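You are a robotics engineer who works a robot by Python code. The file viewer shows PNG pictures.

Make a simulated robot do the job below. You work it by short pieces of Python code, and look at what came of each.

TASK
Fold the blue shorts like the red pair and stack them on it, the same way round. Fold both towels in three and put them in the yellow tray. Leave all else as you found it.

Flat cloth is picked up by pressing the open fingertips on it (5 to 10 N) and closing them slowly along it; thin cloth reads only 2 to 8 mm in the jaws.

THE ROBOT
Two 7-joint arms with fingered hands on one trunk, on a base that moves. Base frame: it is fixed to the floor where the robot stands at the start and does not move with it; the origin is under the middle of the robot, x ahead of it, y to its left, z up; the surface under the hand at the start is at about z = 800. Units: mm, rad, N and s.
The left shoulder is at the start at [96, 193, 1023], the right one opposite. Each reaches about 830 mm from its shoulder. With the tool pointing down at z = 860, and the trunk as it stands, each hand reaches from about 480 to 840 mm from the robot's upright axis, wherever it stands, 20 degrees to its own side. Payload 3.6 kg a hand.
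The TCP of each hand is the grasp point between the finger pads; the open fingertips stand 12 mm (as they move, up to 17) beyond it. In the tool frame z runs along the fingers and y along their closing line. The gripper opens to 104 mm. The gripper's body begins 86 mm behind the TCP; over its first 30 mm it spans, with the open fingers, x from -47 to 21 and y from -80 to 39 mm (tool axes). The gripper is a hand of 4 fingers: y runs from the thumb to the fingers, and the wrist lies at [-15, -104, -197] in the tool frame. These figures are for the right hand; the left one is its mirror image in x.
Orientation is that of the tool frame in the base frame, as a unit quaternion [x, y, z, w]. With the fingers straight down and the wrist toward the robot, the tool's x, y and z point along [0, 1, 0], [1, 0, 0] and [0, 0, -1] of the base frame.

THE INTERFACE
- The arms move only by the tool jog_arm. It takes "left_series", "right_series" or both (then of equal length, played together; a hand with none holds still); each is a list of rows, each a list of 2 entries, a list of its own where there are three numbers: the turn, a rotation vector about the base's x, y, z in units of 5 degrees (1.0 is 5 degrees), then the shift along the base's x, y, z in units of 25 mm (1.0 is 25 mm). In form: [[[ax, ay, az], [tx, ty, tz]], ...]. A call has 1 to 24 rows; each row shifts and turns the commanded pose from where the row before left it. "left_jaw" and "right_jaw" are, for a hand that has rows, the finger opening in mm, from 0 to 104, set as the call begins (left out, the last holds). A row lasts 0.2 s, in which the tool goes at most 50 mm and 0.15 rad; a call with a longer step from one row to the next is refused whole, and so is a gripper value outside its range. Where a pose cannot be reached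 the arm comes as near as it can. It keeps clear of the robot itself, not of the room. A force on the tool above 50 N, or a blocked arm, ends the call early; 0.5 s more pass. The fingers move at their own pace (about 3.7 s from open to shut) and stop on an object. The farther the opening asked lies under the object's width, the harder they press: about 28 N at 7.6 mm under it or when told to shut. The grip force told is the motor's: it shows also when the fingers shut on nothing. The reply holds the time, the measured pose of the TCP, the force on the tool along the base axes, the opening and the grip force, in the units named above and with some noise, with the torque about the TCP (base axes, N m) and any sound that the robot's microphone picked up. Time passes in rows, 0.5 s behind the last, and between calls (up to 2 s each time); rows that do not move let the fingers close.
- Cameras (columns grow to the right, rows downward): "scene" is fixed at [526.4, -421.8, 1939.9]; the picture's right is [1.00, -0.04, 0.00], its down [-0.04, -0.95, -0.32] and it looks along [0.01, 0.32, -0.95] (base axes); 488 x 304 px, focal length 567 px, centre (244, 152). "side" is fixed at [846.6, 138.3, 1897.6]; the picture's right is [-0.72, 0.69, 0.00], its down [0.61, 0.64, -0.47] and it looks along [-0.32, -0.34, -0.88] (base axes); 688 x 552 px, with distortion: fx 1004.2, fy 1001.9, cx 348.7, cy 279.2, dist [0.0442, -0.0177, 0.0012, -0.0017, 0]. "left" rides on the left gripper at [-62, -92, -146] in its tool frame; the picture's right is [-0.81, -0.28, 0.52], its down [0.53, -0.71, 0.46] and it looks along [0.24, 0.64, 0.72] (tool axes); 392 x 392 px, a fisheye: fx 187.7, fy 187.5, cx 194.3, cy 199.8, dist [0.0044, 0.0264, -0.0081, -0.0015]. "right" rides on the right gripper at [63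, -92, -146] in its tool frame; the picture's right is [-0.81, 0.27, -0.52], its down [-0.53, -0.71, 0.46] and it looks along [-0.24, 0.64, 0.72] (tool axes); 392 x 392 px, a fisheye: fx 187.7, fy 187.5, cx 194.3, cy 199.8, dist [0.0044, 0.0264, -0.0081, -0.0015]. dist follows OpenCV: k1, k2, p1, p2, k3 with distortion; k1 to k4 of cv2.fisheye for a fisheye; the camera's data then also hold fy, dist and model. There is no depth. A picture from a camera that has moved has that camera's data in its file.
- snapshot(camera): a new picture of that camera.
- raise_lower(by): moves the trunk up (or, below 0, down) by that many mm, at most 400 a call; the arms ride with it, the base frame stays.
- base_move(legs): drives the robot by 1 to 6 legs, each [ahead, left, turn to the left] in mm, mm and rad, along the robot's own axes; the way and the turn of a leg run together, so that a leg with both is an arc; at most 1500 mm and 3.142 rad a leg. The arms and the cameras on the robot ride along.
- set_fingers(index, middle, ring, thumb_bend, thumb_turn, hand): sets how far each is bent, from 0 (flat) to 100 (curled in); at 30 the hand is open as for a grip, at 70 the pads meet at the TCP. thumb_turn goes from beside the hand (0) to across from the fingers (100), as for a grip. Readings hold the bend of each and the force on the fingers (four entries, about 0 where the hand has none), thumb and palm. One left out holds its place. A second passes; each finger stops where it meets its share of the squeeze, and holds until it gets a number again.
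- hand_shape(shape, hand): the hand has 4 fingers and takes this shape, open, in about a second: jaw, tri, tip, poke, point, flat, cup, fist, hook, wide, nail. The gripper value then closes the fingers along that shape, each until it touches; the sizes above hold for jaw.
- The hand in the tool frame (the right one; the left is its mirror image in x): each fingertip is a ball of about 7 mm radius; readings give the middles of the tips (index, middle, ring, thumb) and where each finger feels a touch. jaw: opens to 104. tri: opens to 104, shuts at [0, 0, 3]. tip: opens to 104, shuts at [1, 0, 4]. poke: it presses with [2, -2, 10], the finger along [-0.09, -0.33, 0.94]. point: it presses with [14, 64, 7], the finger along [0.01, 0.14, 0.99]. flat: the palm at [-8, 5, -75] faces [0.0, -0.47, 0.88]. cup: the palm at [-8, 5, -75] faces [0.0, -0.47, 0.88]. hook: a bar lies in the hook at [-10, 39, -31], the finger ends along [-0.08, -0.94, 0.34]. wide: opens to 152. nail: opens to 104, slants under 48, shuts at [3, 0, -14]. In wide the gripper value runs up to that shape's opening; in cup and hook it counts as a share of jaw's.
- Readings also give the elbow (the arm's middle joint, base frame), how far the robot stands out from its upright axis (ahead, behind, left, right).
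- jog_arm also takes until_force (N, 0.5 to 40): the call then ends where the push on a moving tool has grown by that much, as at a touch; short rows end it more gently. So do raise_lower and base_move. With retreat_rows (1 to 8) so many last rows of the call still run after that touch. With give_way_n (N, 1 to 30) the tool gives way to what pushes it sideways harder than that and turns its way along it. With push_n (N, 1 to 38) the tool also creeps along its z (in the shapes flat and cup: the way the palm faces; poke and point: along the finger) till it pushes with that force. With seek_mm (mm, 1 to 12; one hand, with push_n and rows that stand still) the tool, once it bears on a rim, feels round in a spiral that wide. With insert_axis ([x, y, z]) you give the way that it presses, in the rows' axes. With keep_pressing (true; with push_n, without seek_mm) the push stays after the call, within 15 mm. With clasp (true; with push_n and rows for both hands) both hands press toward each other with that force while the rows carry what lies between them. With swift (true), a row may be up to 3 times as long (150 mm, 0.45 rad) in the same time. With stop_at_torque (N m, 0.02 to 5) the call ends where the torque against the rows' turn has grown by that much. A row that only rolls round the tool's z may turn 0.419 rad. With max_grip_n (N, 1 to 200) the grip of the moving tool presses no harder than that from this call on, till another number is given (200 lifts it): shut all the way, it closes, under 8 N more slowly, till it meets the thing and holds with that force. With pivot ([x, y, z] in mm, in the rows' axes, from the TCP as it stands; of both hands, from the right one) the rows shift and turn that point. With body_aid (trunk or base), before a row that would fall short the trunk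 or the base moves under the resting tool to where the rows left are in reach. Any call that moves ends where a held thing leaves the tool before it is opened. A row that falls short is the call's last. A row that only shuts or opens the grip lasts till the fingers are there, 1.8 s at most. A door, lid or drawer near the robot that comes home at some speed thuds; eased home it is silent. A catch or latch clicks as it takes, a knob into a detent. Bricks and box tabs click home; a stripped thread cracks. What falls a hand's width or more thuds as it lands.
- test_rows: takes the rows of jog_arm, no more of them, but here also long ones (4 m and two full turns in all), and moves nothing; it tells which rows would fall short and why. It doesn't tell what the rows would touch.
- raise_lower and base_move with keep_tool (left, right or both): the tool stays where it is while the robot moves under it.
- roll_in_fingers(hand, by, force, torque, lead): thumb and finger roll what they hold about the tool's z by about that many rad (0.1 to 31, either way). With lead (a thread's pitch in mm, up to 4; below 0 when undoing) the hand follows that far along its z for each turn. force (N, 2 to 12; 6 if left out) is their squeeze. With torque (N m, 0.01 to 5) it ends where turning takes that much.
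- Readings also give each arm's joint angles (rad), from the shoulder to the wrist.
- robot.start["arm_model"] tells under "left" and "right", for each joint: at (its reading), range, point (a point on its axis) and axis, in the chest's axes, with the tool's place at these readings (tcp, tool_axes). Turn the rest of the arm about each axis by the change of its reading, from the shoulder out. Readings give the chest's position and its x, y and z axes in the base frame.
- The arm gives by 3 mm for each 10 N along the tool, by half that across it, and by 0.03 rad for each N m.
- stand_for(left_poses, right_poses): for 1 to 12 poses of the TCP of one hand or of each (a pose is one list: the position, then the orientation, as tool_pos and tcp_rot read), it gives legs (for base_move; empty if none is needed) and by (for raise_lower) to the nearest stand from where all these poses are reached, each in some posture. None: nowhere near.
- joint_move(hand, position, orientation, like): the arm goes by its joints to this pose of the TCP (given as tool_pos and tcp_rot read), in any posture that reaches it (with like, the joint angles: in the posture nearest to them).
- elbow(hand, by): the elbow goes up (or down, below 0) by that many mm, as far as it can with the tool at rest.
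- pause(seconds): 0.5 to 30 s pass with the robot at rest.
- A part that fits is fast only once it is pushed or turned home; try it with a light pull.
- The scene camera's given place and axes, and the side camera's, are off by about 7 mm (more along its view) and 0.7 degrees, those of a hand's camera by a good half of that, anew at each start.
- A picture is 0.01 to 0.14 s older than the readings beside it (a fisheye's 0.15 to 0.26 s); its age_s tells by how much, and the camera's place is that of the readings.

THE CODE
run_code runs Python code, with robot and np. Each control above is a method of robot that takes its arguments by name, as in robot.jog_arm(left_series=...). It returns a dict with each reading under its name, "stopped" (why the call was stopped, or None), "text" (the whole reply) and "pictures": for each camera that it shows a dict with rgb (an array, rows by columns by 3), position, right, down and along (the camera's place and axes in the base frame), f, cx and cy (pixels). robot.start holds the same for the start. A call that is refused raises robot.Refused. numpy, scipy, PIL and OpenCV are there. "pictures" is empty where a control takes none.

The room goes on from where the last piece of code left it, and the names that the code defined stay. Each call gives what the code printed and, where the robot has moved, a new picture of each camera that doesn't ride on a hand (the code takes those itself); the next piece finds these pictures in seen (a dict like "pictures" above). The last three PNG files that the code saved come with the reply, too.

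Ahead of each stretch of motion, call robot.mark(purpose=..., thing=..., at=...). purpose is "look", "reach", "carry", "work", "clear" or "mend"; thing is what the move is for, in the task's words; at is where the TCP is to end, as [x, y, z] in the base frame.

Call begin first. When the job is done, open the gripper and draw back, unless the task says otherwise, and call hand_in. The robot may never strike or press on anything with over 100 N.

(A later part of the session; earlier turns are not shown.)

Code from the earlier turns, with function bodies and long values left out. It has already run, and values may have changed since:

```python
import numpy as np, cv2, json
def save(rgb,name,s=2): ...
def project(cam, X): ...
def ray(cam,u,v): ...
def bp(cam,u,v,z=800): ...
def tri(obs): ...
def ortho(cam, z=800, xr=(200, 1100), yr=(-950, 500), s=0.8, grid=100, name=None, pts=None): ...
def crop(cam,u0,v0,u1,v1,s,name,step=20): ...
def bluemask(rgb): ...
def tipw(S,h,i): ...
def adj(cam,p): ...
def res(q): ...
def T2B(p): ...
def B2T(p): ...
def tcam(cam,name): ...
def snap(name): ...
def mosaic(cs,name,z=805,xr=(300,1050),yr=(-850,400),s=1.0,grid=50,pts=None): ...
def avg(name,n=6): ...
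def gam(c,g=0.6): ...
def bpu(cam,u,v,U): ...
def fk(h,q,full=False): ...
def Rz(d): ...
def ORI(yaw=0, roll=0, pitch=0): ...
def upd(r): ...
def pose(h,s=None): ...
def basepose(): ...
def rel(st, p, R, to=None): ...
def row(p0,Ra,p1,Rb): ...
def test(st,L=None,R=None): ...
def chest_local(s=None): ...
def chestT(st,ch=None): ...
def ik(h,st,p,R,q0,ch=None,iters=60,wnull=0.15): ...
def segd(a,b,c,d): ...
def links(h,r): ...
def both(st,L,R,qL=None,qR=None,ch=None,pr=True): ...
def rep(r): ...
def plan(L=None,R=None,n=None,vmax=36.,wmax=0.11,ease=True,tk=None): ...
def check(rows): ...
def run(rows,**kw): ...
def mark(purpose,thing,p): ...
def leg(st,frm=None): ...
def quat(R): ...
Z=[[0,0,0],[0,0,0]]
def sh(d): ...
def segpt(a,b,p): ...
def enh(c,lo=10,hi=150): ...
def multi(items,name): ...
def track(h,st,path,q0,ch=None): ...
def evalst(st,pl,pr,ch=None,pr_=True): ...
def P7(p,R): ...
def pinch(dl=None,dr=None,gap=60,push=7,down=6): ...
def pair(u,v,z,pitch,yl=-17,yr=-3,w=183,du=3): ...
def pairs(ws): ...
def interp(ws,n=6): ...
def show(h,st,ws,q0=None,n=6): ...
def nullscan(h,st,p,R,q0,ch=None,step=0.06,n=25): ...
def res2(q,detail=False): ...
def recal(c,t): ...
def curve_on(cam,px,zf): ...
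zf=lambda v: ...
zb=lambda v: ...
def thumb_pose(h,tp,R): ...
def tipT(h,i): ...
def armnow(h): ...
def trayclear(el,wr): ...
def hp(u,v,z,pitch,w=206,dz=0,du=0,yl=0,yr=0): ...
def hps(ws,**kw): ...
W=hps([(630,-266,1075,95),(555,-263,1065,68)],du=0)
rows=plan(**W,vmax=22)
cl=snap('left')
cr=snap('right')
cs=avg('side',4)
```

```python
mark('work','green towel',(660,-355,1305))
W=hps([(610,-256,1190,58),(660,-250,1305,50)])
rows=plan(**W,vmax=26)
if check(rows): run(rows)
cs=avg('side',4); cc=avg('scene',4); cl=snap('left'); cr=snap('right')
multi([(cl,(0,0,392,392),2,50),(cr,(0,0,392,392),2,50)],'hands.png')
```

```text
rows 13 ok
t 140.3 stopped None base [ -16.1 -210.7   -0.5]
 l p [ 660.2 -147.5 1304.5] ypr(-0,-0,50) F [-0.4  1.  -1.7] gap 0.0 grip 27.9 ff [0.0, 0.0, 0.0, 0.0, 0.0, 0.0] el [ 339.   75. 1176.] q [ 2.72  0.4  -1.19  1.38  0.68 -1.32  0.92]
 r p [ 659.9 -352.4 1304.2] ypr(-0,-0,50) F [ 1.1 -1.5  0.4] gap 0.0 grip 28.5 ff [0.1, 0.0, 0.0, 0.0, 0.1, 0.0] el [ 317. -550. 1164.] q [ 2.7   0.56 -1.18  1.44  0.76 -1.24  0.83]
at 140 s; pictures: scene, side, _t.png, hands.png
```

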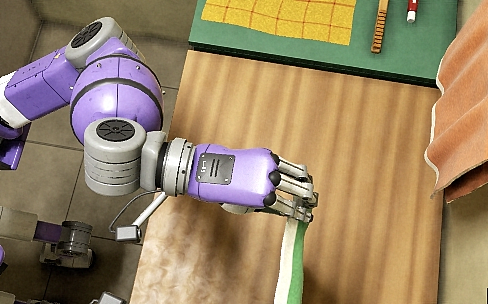

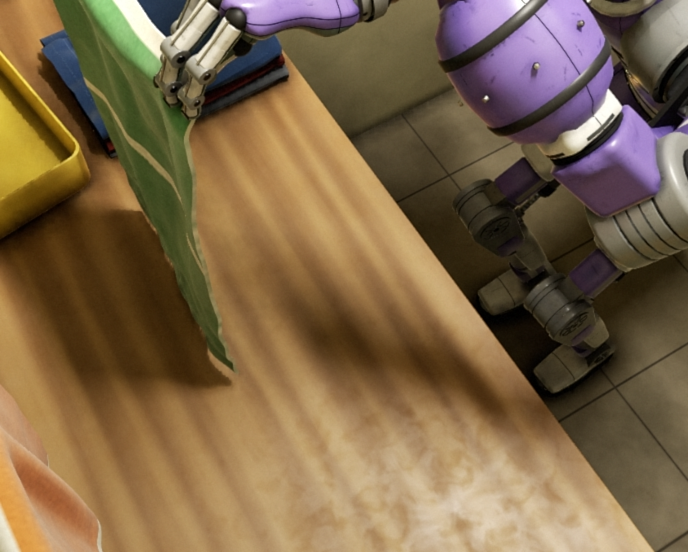

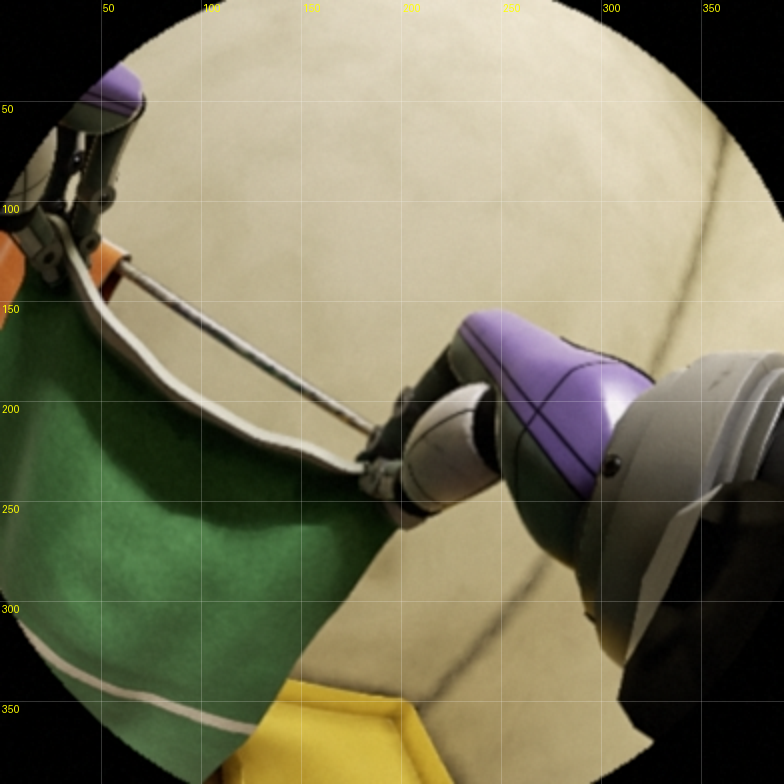

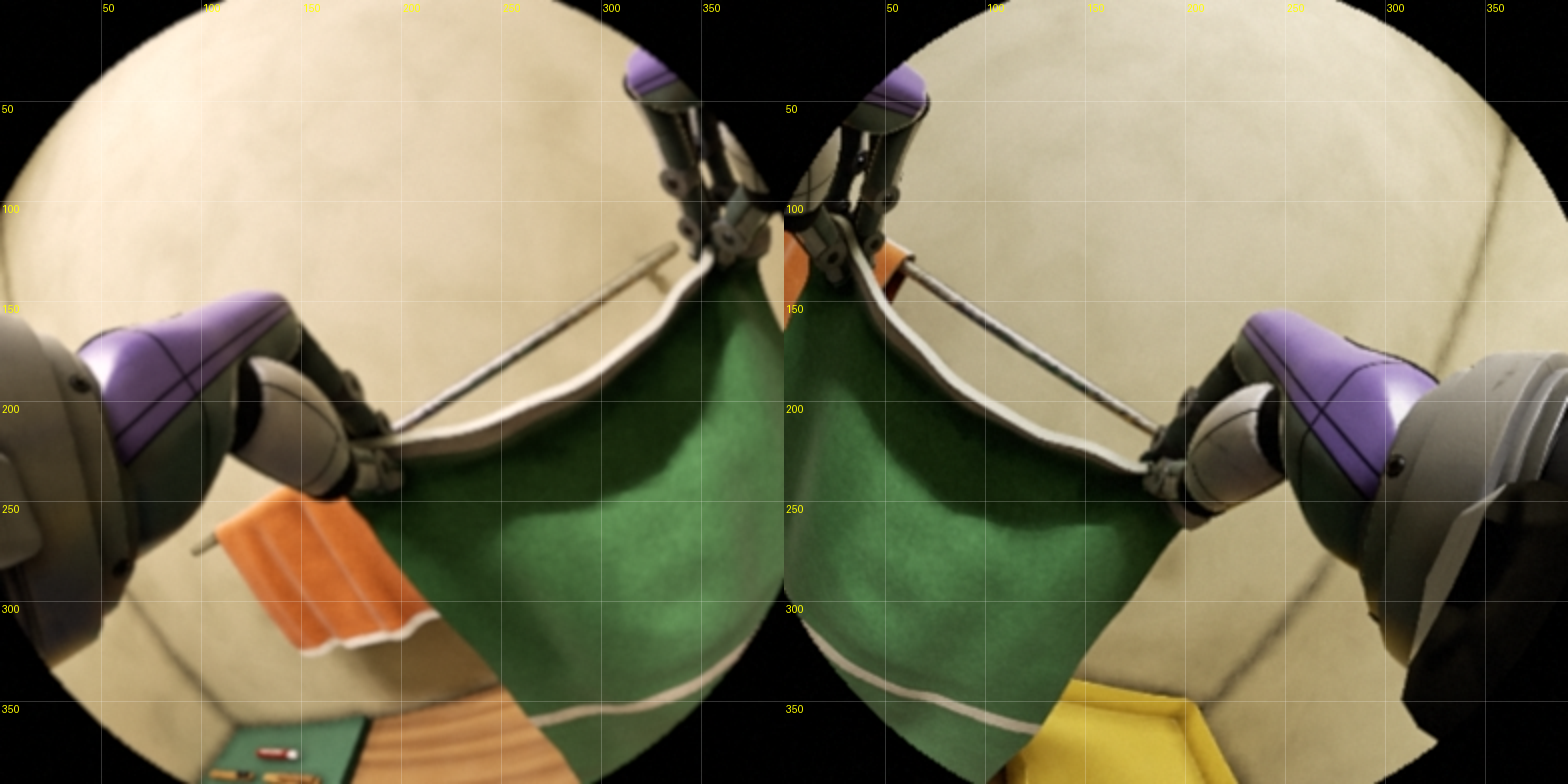

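```python
crop(cs,40,0,300,400,3,'a.png',20)
# stripe ends and tail
for u in (660,670,680):
    for z in (810,825,840):
        print(u,z,project(cs,(u,-120,z)).round(),project(cs,(u,-380,z)).round())
print('stripe R',tri([(cr,127,365),(cs,89,82)]),'stripe L',tri([(cl,266,360),(cs,189,200)]))
```

```text
660 810 [248. 368.] [149. 205.]
660 825 [247. 363.] [147. 199.]
660 840 [246. 358.] [145. 192.]
670 810 [240. 372.] [142. 209.]
670 825 [239. 367.] [140. 202.]
670 840 [238. 362.] [137. 196.]
680 810 [233. 376.] [135. 212.]
680 825 [231. 371.] [132. 206.]
680 840 [230. 366.] [130. 199.]
stripe R (array([ 678. , -392.6, 1056.5]), array([1.8, 1.8])) stripe L (array([ 654.7, -149.8, 1124.8]), array([18.1, 18.1]))
at 140 s; pictures: a.png
```

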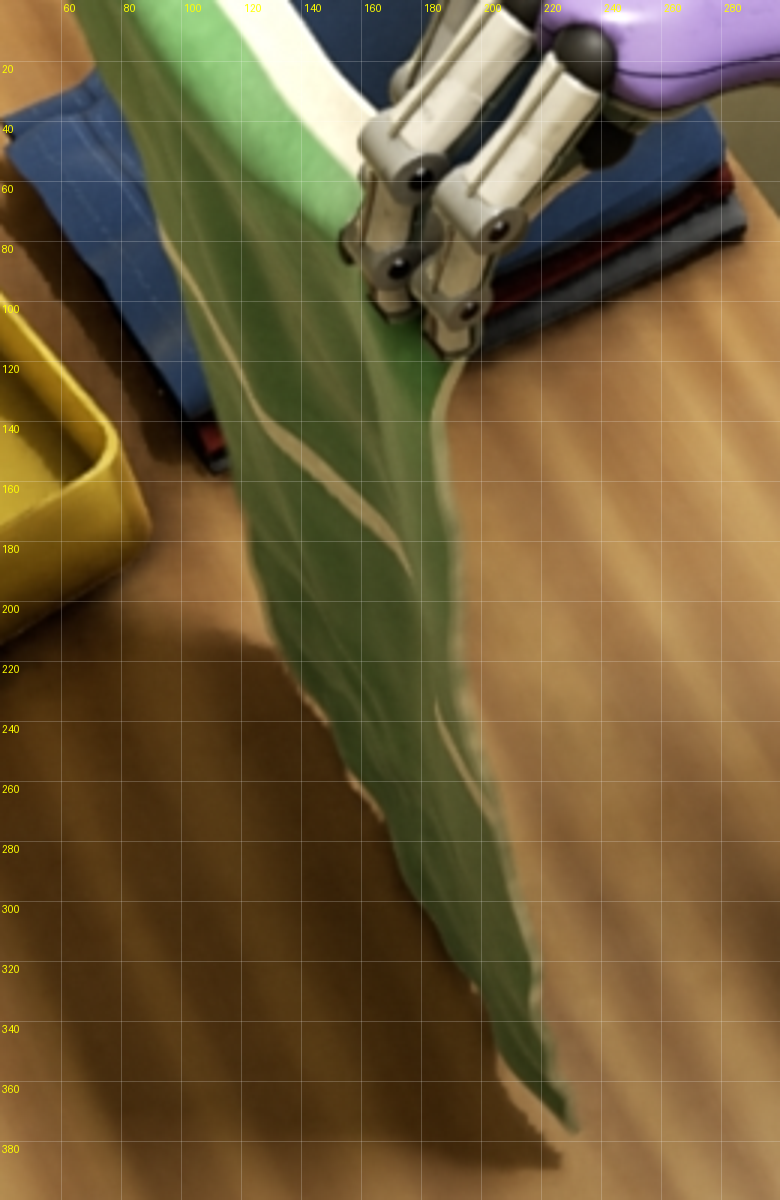

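```python
mark('work','green towel',(822,-353,1152))
W=hps([(688,-250,1294,50),(755,-250,1216,50),(822,-250,1147,50)],dz=-9)
rows=plan(**W,vmax=20)
if check(rows): run(rows)
cs=avg('side',4)
crop(cs,0,60,340,460,3,'a.png',20)
mosaic([cs],'m.png',z=805,xr=(450,950),yr=(-520,-20),s=2)
```

```text
rows 15 ok
t 143.9 stopped None base [ -16.1 -210.7   -0.5]
 l p [ 822.8 -147.2 1142.7] ypr(-0,-0,50) F [-0.6  1.2 -1.9] gap 0.0 grip 28.1 ff [0.0, 0.0, 0.0, 0.0, 0.1, 0.1] el [ 385.   28. 1089.] q [ 2.4   0.25 -1.31  0.96  0.4  -0.83  1.02]
 r p [ 822.5 -354.1 1151.6] ypr(-0,-0,50) F [ 1.4 -1.2  0.9] gap 0.0 grip 28.1 ff [0.1, 0.0, 0.0, 0.0, 0.1, 0.1] el [ 371. -498. 1086.] q [ 2.4   0.38 -1.26  1.    0.51 -0.76  0.88]
at 144 s; pictures: scene, side, a.png, m.png
```

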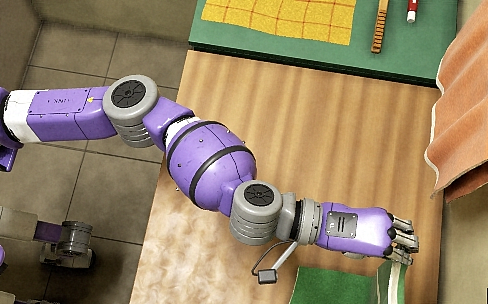

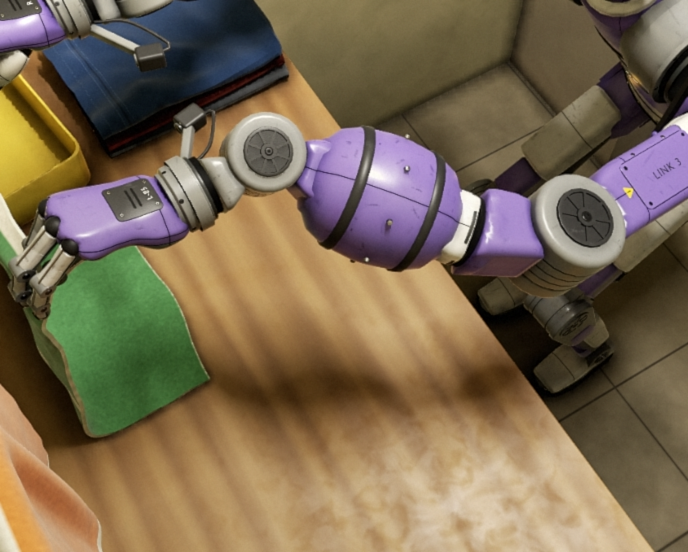

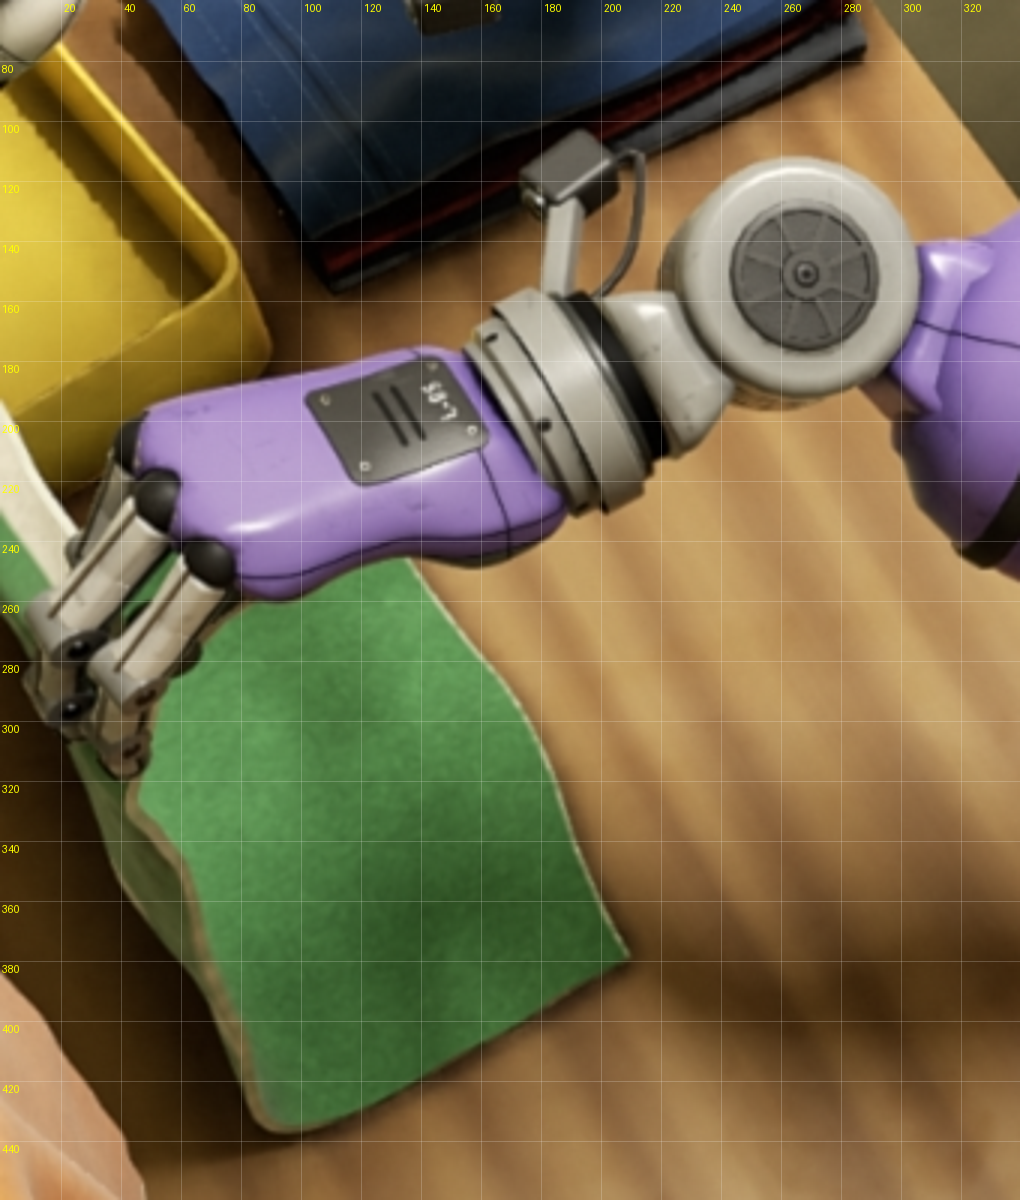

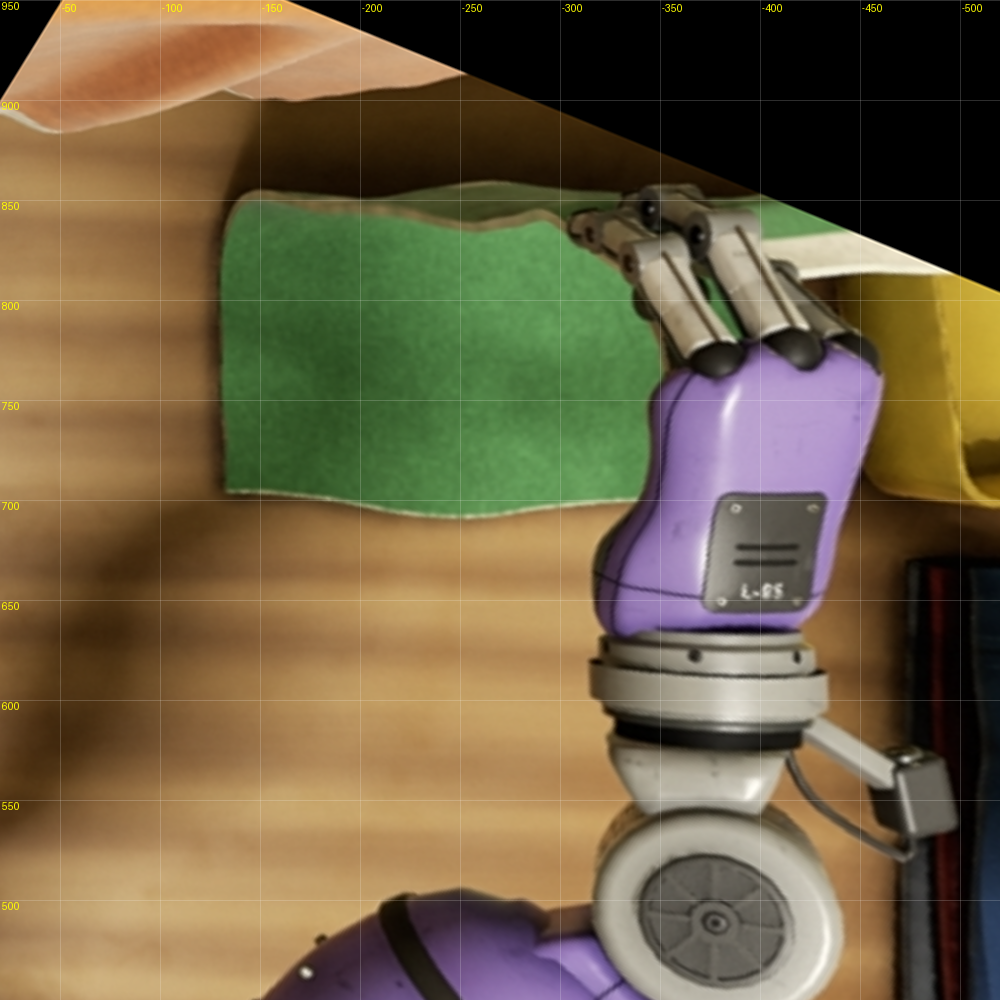

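```python
mark('work','green towel',(535,-353,832))
W=hps([(690,-250,1005,42),(590,-250,897,34)],dz=-8)
e=hp(536,-250,832,30,du=-6)
W['L'].append(e[0]); W['R'].append(e[1])
rows=plan(**W,vmax=24)
if check(rows): run(rows)
cs=avg('side',4)
mosaic([cs],'m.png',z=808,xr=(450,950),yr=(-520,-20),s=2)
```

```text
rows 23 ok
t 148.9 stopped None base [ -16.1 -210.7   -0.5]
 l p [ 538.9 -147.1  831.8] ypr(0,0,30) F [ 0.2  0.7 -0.7] gap 0.0 grip 27.8 ff [0.1, 0.0, 0.0, 0.0, 0.0, 0.0] el [329. 156. 944.] q [ 1.89  0.7  -1.51  2.3   0.12 -1.62  1.53]
 r p [ 532.3 -352.4  832.2] ypr(-0,0,30) F [ 1.1 -1.1  0.4] gap 0.0 grip 27.9 ff [0.0, 0.1, 0.1, 0.0, 0.0, 0.0] el [ 266. -646.  952.] q [ 1.83  0.96 -1.45  2.38  0.13 -1.42  1.48]
at 149 s; pictures: scene, side, m.png
```

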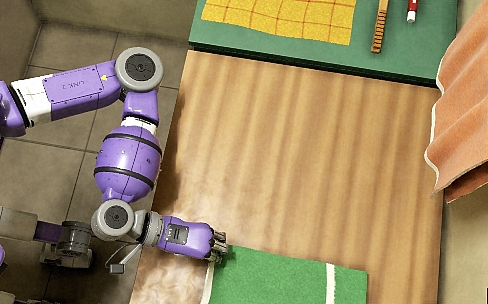

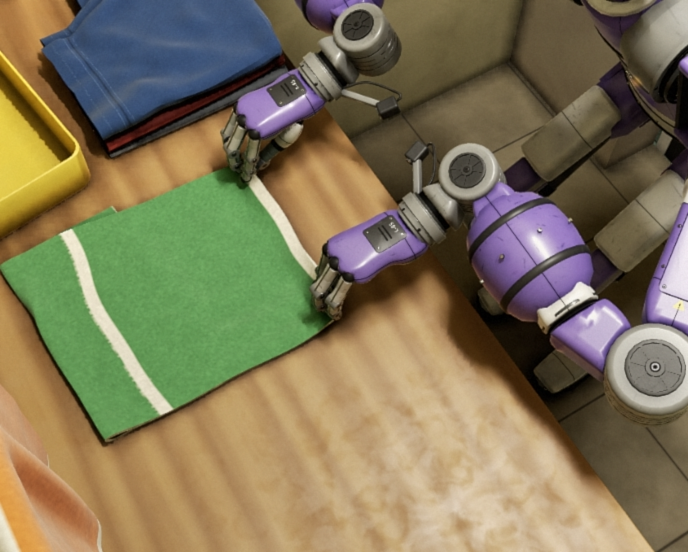

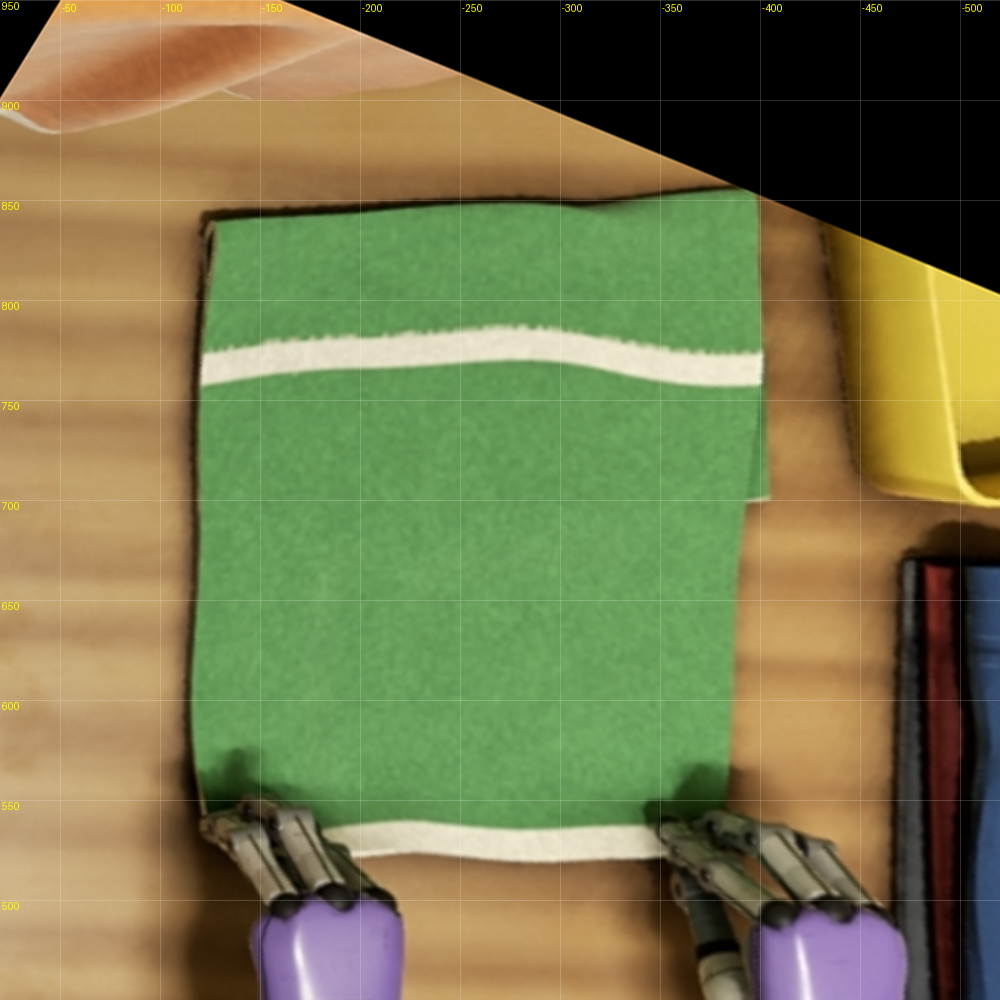

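```python
st=tuple(basepose())
W=hps([(528,-250,850,28),(600,-253,880,12),(686,-256,830,0),(686,-256,813,0),(690,-256,1040,20)],w=190)
print(test(st,W['L'],W['R']).split('\n')[0])
for h,k in (('left','L'),('right','R')): show(h,st,[pose(h)]+W[k])
TC=np.array([837,-619,0.]); TY=8.3
def tp_(a,b,z,pitch,w=190,yl=-5,yr=-5):
    M=Rz(TY); c=TC+M@np.array([a,b,0.])+[0,0,z]
    return (c+M@np.array([0,w/2,0]),ORI(yl,0,pitch)),(c-M@np.array([0,w/2,0]),ORI(yr,0,pitch))
def tps(ws,**kw):
    ps=[tp_(*w,**kw) for w in ws]; return dict(L=[p[0] for p in ps],R=[p[1] for p in ps])
for yl,yr in ((-5,-5),(0,0),(-10,0)):
  T=tps([(70,10,1040,25),(78,10,960,25),(-50,10,835,3)],yl=yl,yr=yr)
  print(yl,yr)
  for s in [(200,-290,-15),(200,-330,-15),(200,-370,-10),(200,-400,-5),(200,-420,0),(170,-400,-5),(200,-380,-5)]:
    evalst(s,interp(T['L'],4),interp(T['R'],4))
```

```text
every row is in reach
  l [ 528. -155.  850.] err 0 [ 1.95  0.67 -1.49  2.33  0.23 -1.68  1.53] m 0.18 j4 el [338. 149. 958.] wr [ 343. -140.  975.]
  l [ 600. -158.  880.] err 0 [ 2.19  0.59 -1.46  1.91  0.76 -1.46  1.33] m 0.55 j6 el [ 359.  128. 1021.] wr [ 457. -143. 1051.]
  l [ 686. -161.  830.] err 0 [ 2.12  0.37 -1.4   1.29  0.93 -1.29  0.96] m 0.72 j6 el [ 383.   63. 1000.] wr [ 582. -146. 1027.]
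  l [ 686. -161.  813.] err 0 [ 2.07  0.37 -1.37  1.29  0.88 -1.28  0.96] m 0.73 j6 el [382.  62. 986.] wr [ 582. -146. 1010.]
  l [ 690. -161. 1040.] err 0 [ 2.34  0.4  -1.22  1.44  0.8  -1.43  0.96] m 0.58 j6 el [ 377.   74. 1073.] wr [ 524. -146. 1190.]
   worst err 0, min|q6| 1.28
  r [ 528. -345.  850.] err 0 [ 1.82  0.93 -1.35  2.4   0.23 -1.48  1.41] m 0.11 j4 el [ 273. -640.  951.] wr [ 343. -360.  975.]
  r [ 600. -348.  880.] err 0 [ 2.08  0.79 -1.32  1.97  0.77 -1.38  1.15] m 0.55 j4 el [ 314. -610. 1000.] wr [ 457. -363. 1051.]
  r [ 686. -351.  830.] err 0 [ 2.07  0.54 -1.33  1.35  0.96 -1.25  0.82] m 0.76 j6 el [ 357. -545.  992.] wr [ 582. -366. 1027.]
  r [ 686. -351.  813.] err 0 [ 2.03  0.54 -1.31  1.35  0.92 -1.24  0.82] m 0.77 j6 el [ 356. -544.  979.] wr [ 582. -366. 1010.]
  r [ 690. -351. 1040.] err 0 [ 2.29  0.58 -1.15  1.51  0.85 -1.38  0.83] m 0.63 j6 el [ 351. -556. 1058.] wr [ 524. -366. 1190.]
   worst err 0, min|q6| 1.24
-5 -5
(200, -290, -15) {'err': np.float64(0.0), 'mL': np.float64(0.44), 'mR': np.float64(0.75), 'd': 75, 'elR': -763, 'wL': [498.0, -81.0, 1026.0], 'wR': [578.0, -285.0, 1026.0]}
(200, -330, -15) {'err': np.float64(0.0), 'mL': np.float64(0.43), 'mR': np.float64(0.75), 'd': 75, 'elR': -797, 'wL': [487.0, -43.0, 1026.0], 'wR': [568.0, -247.0, 1026.0]}
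(200, -370, -10) {'err': np.float64(0.0), 'mL': np.float64(0.45), 'mR': np.float64(0.77), 'd': 75, 'elR': -836, 'wL': [475.0, -46.0, 1026.0], 'wR': [537.0, -256.0, 1026.0]}
(200, -400, -5) {'err': np.float64(0.0), 'mL': np.float64(0.47), 'mR': np.float64(0.72), 'd': 75, 'elR': -864, 'wL': [466.0, -57.0, 1026.0], 'wR': [510.0, -272.0, 1026.0]}
(200, -420, 0) {'err': np.float64(0.0), 'mL': np.float64(0.49), 'mR': np.float64(0.63), 'd': 75, 'elR': -882, 'wL': [460.0, -77.0, 1026.0], 'wR': [484.0, -295.0, 1026.0]}
(170, -400, -5) {'err': np.float64(0.0), 'mL': np.float64(0.5), 'mR': np.float64(0.76), 'd': 75, 'elR': -848, 'wL': [496.0, -54.0, 1026.0], 'wR': [540.0, -269.0, 1026.0]}
(200, -380, -5) {'err': np.float64(0.0), 'mL': np.float64(0.47), 'mR': np.float64(0.75), 'd': 75, 'elR': -849, 'wL': [468.0, -77.0, 1026.0], 'wR': [512.0, -292.0, 1026.0]}
0 0
(200, -290, -15) {'err': np.float64(0.0), 'mL': np.float64(0.41), 'mR': np.float64(0.75), 'd': 69, 'elR': -763, 'wL': [498.0, -91.0, 1026.0], 'wR': [581.0, -295.0, 1026.0]}
(200, -330, -15) {'err': np.float64(0.0), 'mL': np.float64(0.4), 'mR': np.float64(0.76), 'd': 69, 'elR': -798, 'wL': [488.0, -53.0, 1026.0], 'wR': [571.0, -256.0, 1026.0]}
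(200, -370, -10) {'err': np.float64(0.0), 'mL': np.float64(0.42), 'mR': np.float64(0.78), 'd': 69, 'elR': -838, 'wL': [475.0, -56.0, 1026.0], 'wR': [540.0, -266.0, 1026.0]}
(200, -400, -5) {'err': np.float64(0.0), 'mL': np.float64(0.44), 'mR': np.float64(0.74), 'd': 69, 'elR': -866, 'wL': [465.0, -67.0, 1026.0], 'wR': [512.0, -282.0, 1026.0]}
(200, -420, 0) {'err': np.float64(0.0), 'mL': np.float64(0.46), 'mR': np.float64(0.65), 'd': 69, 'elR': -884, 'wL': [458.0, -87.0, 1026.0], 'wR': [485.0, -305.0, 1026.0]}
(170, -400, -5) {'err': np.float64(0.0), 'mL': np.float64(0.47), 'mR': np.float64(0.77), 'd': 69, 'elR': -850, 'wL': [495.0, -64.0, 1026.0], 'wR': [542.0, -279.0, 1026.0]}
(200, -380, -5) {'err': np.float64(0.0), 'mL': np.float64(0.44), 'mR': np.float64(0.77), 'd': 69, 'elR': -851, 'wL': [467.0, -87.0, 1026.0], 'wR': [513.0, -302.0, 1026.0]}
-10 0
(200, -290, -15) {'err': np.float64(0.0), 'mL': np.float64(0.47), 'mR': np.float64(0.75), 'd': 90, 'elR': -763, 'wL': [498.0, -71.0, 1026.0], 'wR': [581.0, -295.0, 1026.0]}
(200, -330, -15) {'err': np.float64(0.0), 'mL': np.float64(0.46), 'mR': np.float64(0.76), 'd': 90, 'elR': -798, 'wL': [487.0, -33.0, 1026.0], 'wR': [571.0, -256.0, 1026.0]}
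(200, -370, -10) {'err': np.float64(0.0), 'mL': np.float64(0.48), 'mR': np.float64(0.78), 'd': 90, 'elR': -838, 'wL': [476.0, -36.0, 1026.0], 'wR': [540.0, -266.0, 1026.0]}
(200, -400, -5) {'err': np.float64(0.0), 'mL': np.float64(0.5), 'mR': np.float64(0.74), 'd': 90, 'elR': -866, 'wL': [468.0, -47.0, 1026.0], 'wR': [512.0, -282.0, 1026.0]}
(200, -420, 0) {'err': np.float64(0.0), 'mL': np.float64(0.53), 'mR': np.float64(0.65), 'd': 90, 'elR': -884, 'wL': [462.0, -68.0, 1026.0], 'wR': [485.0, -305.0, 1026.0]}
(170, -400, -5) {'err': np.float64(0.0), 'mL': np.float64(0.53), 'mR': np.float64(0.77), 'd': 90, 'elR': -850, 'wL': [498.0, -44.0, 1026.0], 'wR': [542.0, -279.0, 1026.0]}
(200, -380, -5) {'err': np.float64(0.0), 'mL': np.float64(0.5), 'mR': np.float64(0.77), 'd': 90, 'elR': -851, 'wL': [470.0, -67.0, 1026.0], 'wR': [513.0, -302.0, 1026.0]}
at 149 s; pictures: scene, side
```

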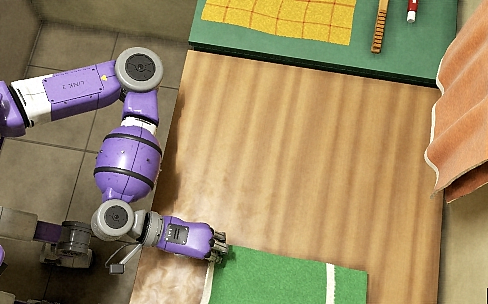

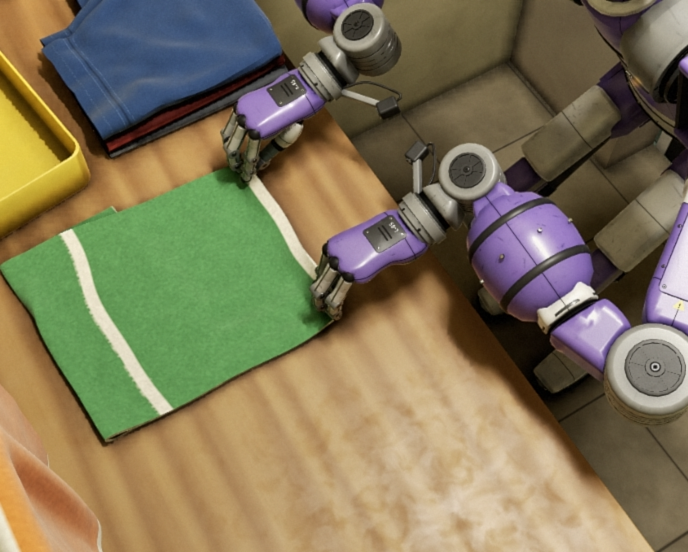

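```python
mark('clear','green towel',(520,-350,865))
W=hps([(530,-250,846,30),(520,-250,868,27)],du=-6)
rows=plan(**W,n=8,ease=False)
run(rows,left_jaw=66,right_jaw=66)
mark('reach','green towel',(690,-351,830))
W=hps([(600,-253,880,12),(687,-256,850,0),(687,-256,830,0)],w=190,du=4,yl=-8,yr=-5)
rows=plan(**W,vmax=30)
if check(rows): run(rows)
cs=avg('side',4); cl=snap('left'); cr=snap('right')
mosaic([cs],'m.png',z=808,xr=(450,950),yr=(-520,-20),s=2)
multi([(cl,(0,0,392,392),2,50),(cr,(0,0,392,392),2,50)],'hands.png')
```

```text
t 151.1 stopped None base [ -16.2 -210.6   -0.5]
 l p [ 523.  -146.6  867.6] ypr(-0,0,27) F [-0.3  0.4 -1.1] gap 64.3 grip 0.1 ff [0.1, 0.0, 0.0, 0.0, 0.0, 0.0] el [335. 156. 966.] q [ 1.97  0.7  -1.43  2.36  0.3  -1.7   1.5 ]
 r p [ 517.4 -353.5  868.2] ypr(0,0,27) F [ 1.1 -0.9  0.5] gap 66.6 grip 0.1 ff [0.0, 0.0, 0.1, 0.1, 0.0, 0.0] el [ 268. -650.  976.] q [ 1.94  0.98 -1.4   2.45  0.32 -1.49  1.44]
rows 9 ok
t 153.4 stopped None base [ -16.2 -210.6   -0.5]
 l p [ 684.6 -161.1  830.9] ypr(-8,-0,0) F [-0.1 -0.  -0.1] gap 64.3 grip 0.1 ff [0.1, 0.0, 0.1, 0.0, 0.0, 0.0] el [380.  71. 990.] q [ 2.07  0.39 -1.33  1.3   0.95 -1.24  0.79]
 r p [ 689.1 -350.2  830.3] ypr(-5,-0,-0) F [-0.1  0.1  0.1] gap 66.6 grip 0.1 ff [0.0, 0.1, 0.0, 0.0, 0.1, 0.1] el [ 361. -537.  992.] q [ 2.07  0.52 -1.32  1.33  0.92 -1.29  0.89]
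at 153 s; pictures: scene, side, m.png, _t.png, hands.png
```

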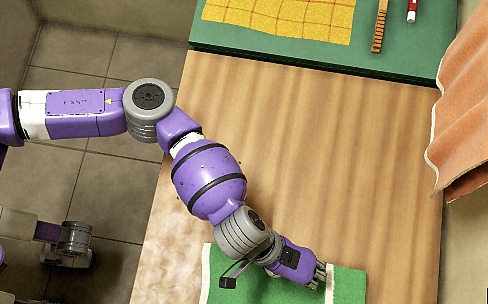

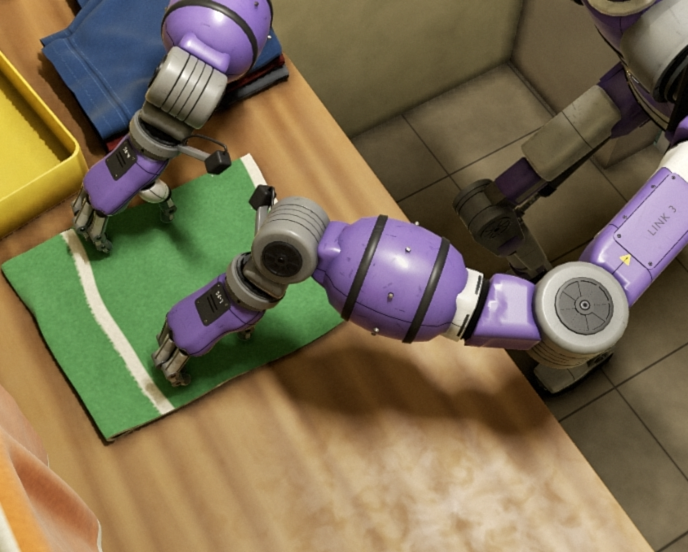

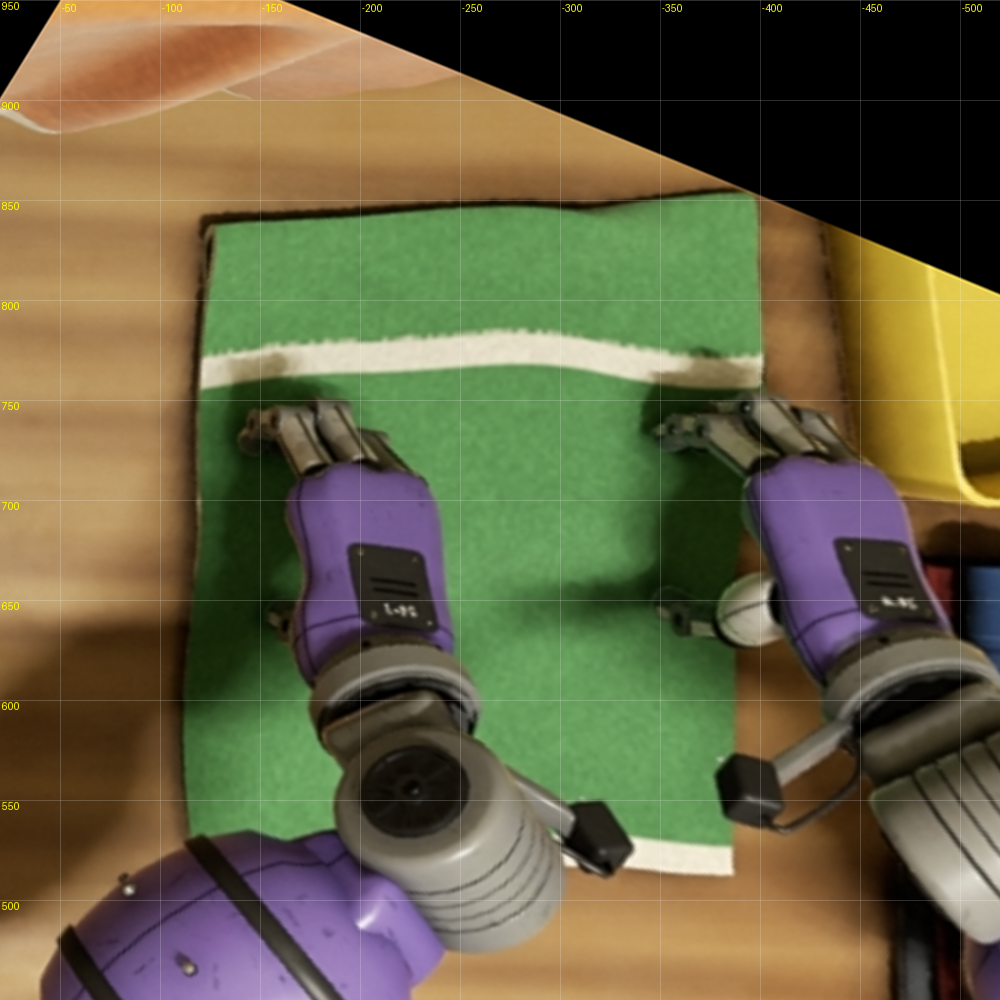

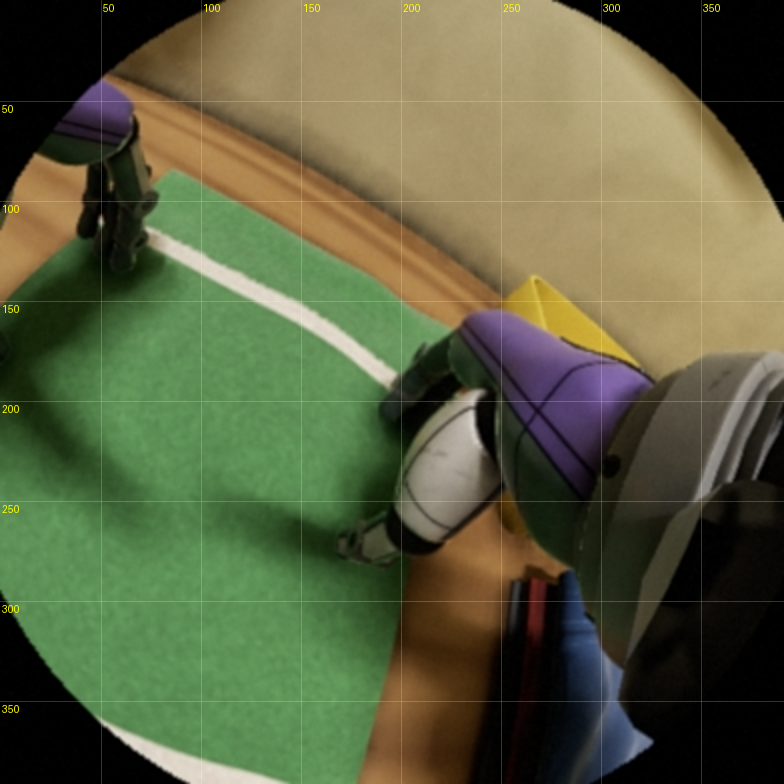

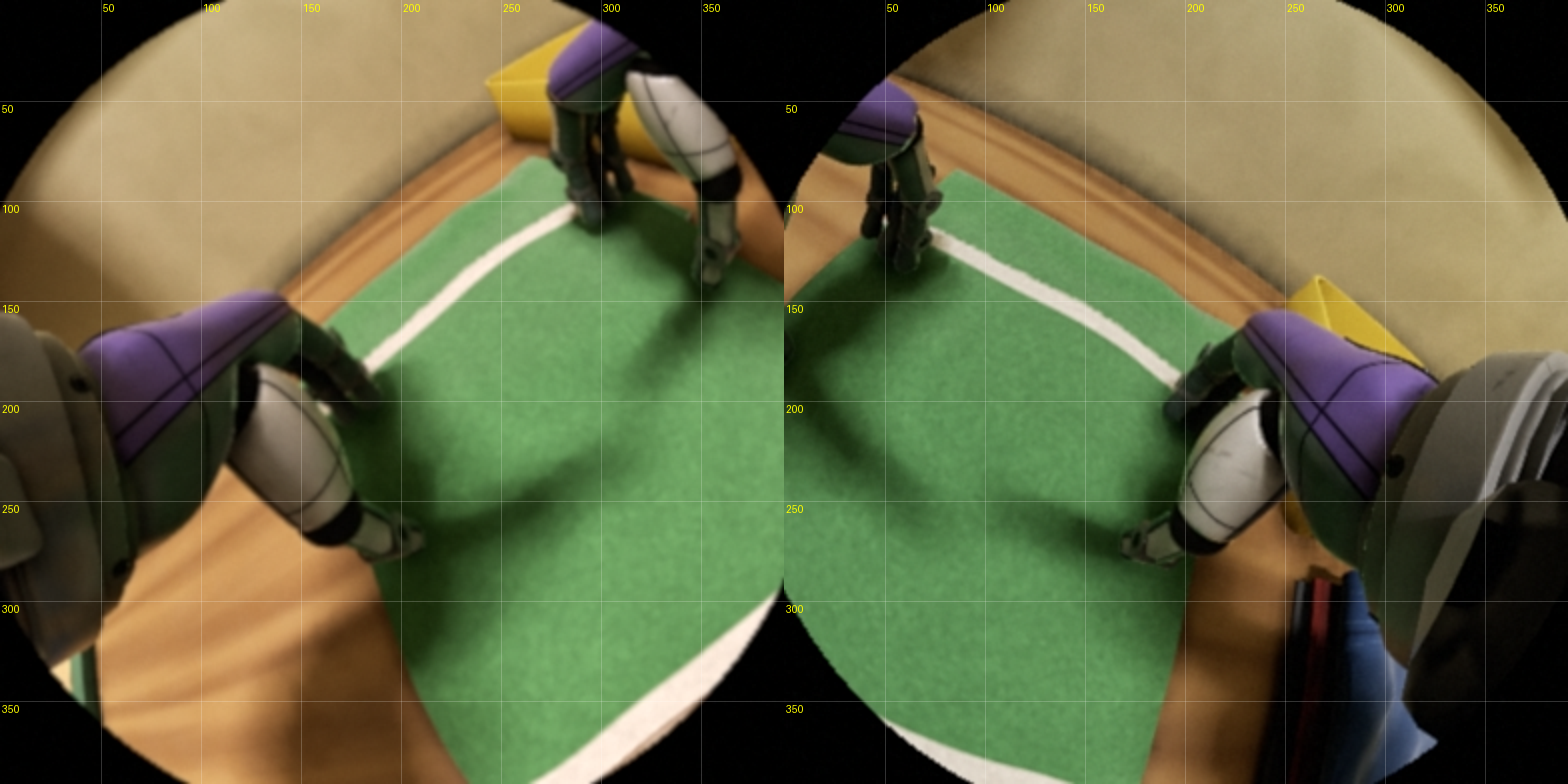

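```python
mark('reach','green towel',(686,-351,814))
rs=[sh((-2,0,-7)),sh((-1,0,-4))]+[Z]*4
rep(robot.jog_arm(left_series=rs,right_series=rs,push_n=7))
n=11
rep(robot.jog_arm(left_series=[Z]*(n+3),right_series=[Z]*(n+3),left_jaw=0,right_jaw=0,push_n=7))
cs=avg('side',4); cl=snap('left'); cr=snap('right')
mosaic([cs],'m.png',z=808,xr=(450,950),yr=(-520,-20),s=2)
multi([(cl,(0,0,392,392),2,50),(cr,(0,0,392,392),2,50)],'hands.png')
```

```text
t 154.8 stopped None base [ -16.2 -210.6   -0.5]
 l p [ 682.3 -161.1  815.3] ypr(-8,-0,1) F [0.5 1.1 7.2] gap 65.7 grip 0.0 ff [0.1, 0.0, 0.1, 0.1, 0.0, 0.0] el [378.  74. 980.] q [ 2.04  0.4  -1.33  1.32  0.91 -1.22  0.81]
 r p [ 686.3 -350.4  816.7] ypr(-5,0,1) F [1.8 0.3 6.4] gap 67.2 grip 0.0 ff [0.0, 0.0, 0.0, 0.1, 0.0, 0.0] el [ 357. -541.  983.] q [ 2.04  0.53 -1.33  1.36  0.88 -1.27  0.92]
t 160.7 stopped None base [ -16.1 -210.7   -0.5]
 l p [ 681.2 -162.6  816.5] ypr(-8,-0,1) F [-1.6 -1.9  7.2] gap 0.8 grip 27.8 ff [0.1, 0.1, 0.1, 0.1, 0.0, 0.1] el [378.  73. 981.] q [ 2.04  0.4  -1.33  1.32  0.92 -1.22  0.81]
 r p [ 685.6 -350.2  818. ] ypr(-5,0,0) F [0.4 0.5 6.8] gap 2.5 grip 27.8 ff [0.0, 0.0, 0.0, 0.0, 0.0, 0.0] el [ 358. -540.  984.] q [ 2.04  0.53 -1.32  1.35  0.89 -1.28  0.91]
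at 161 s; pictures: scene, side, m.png, _t.png, hands.png
```

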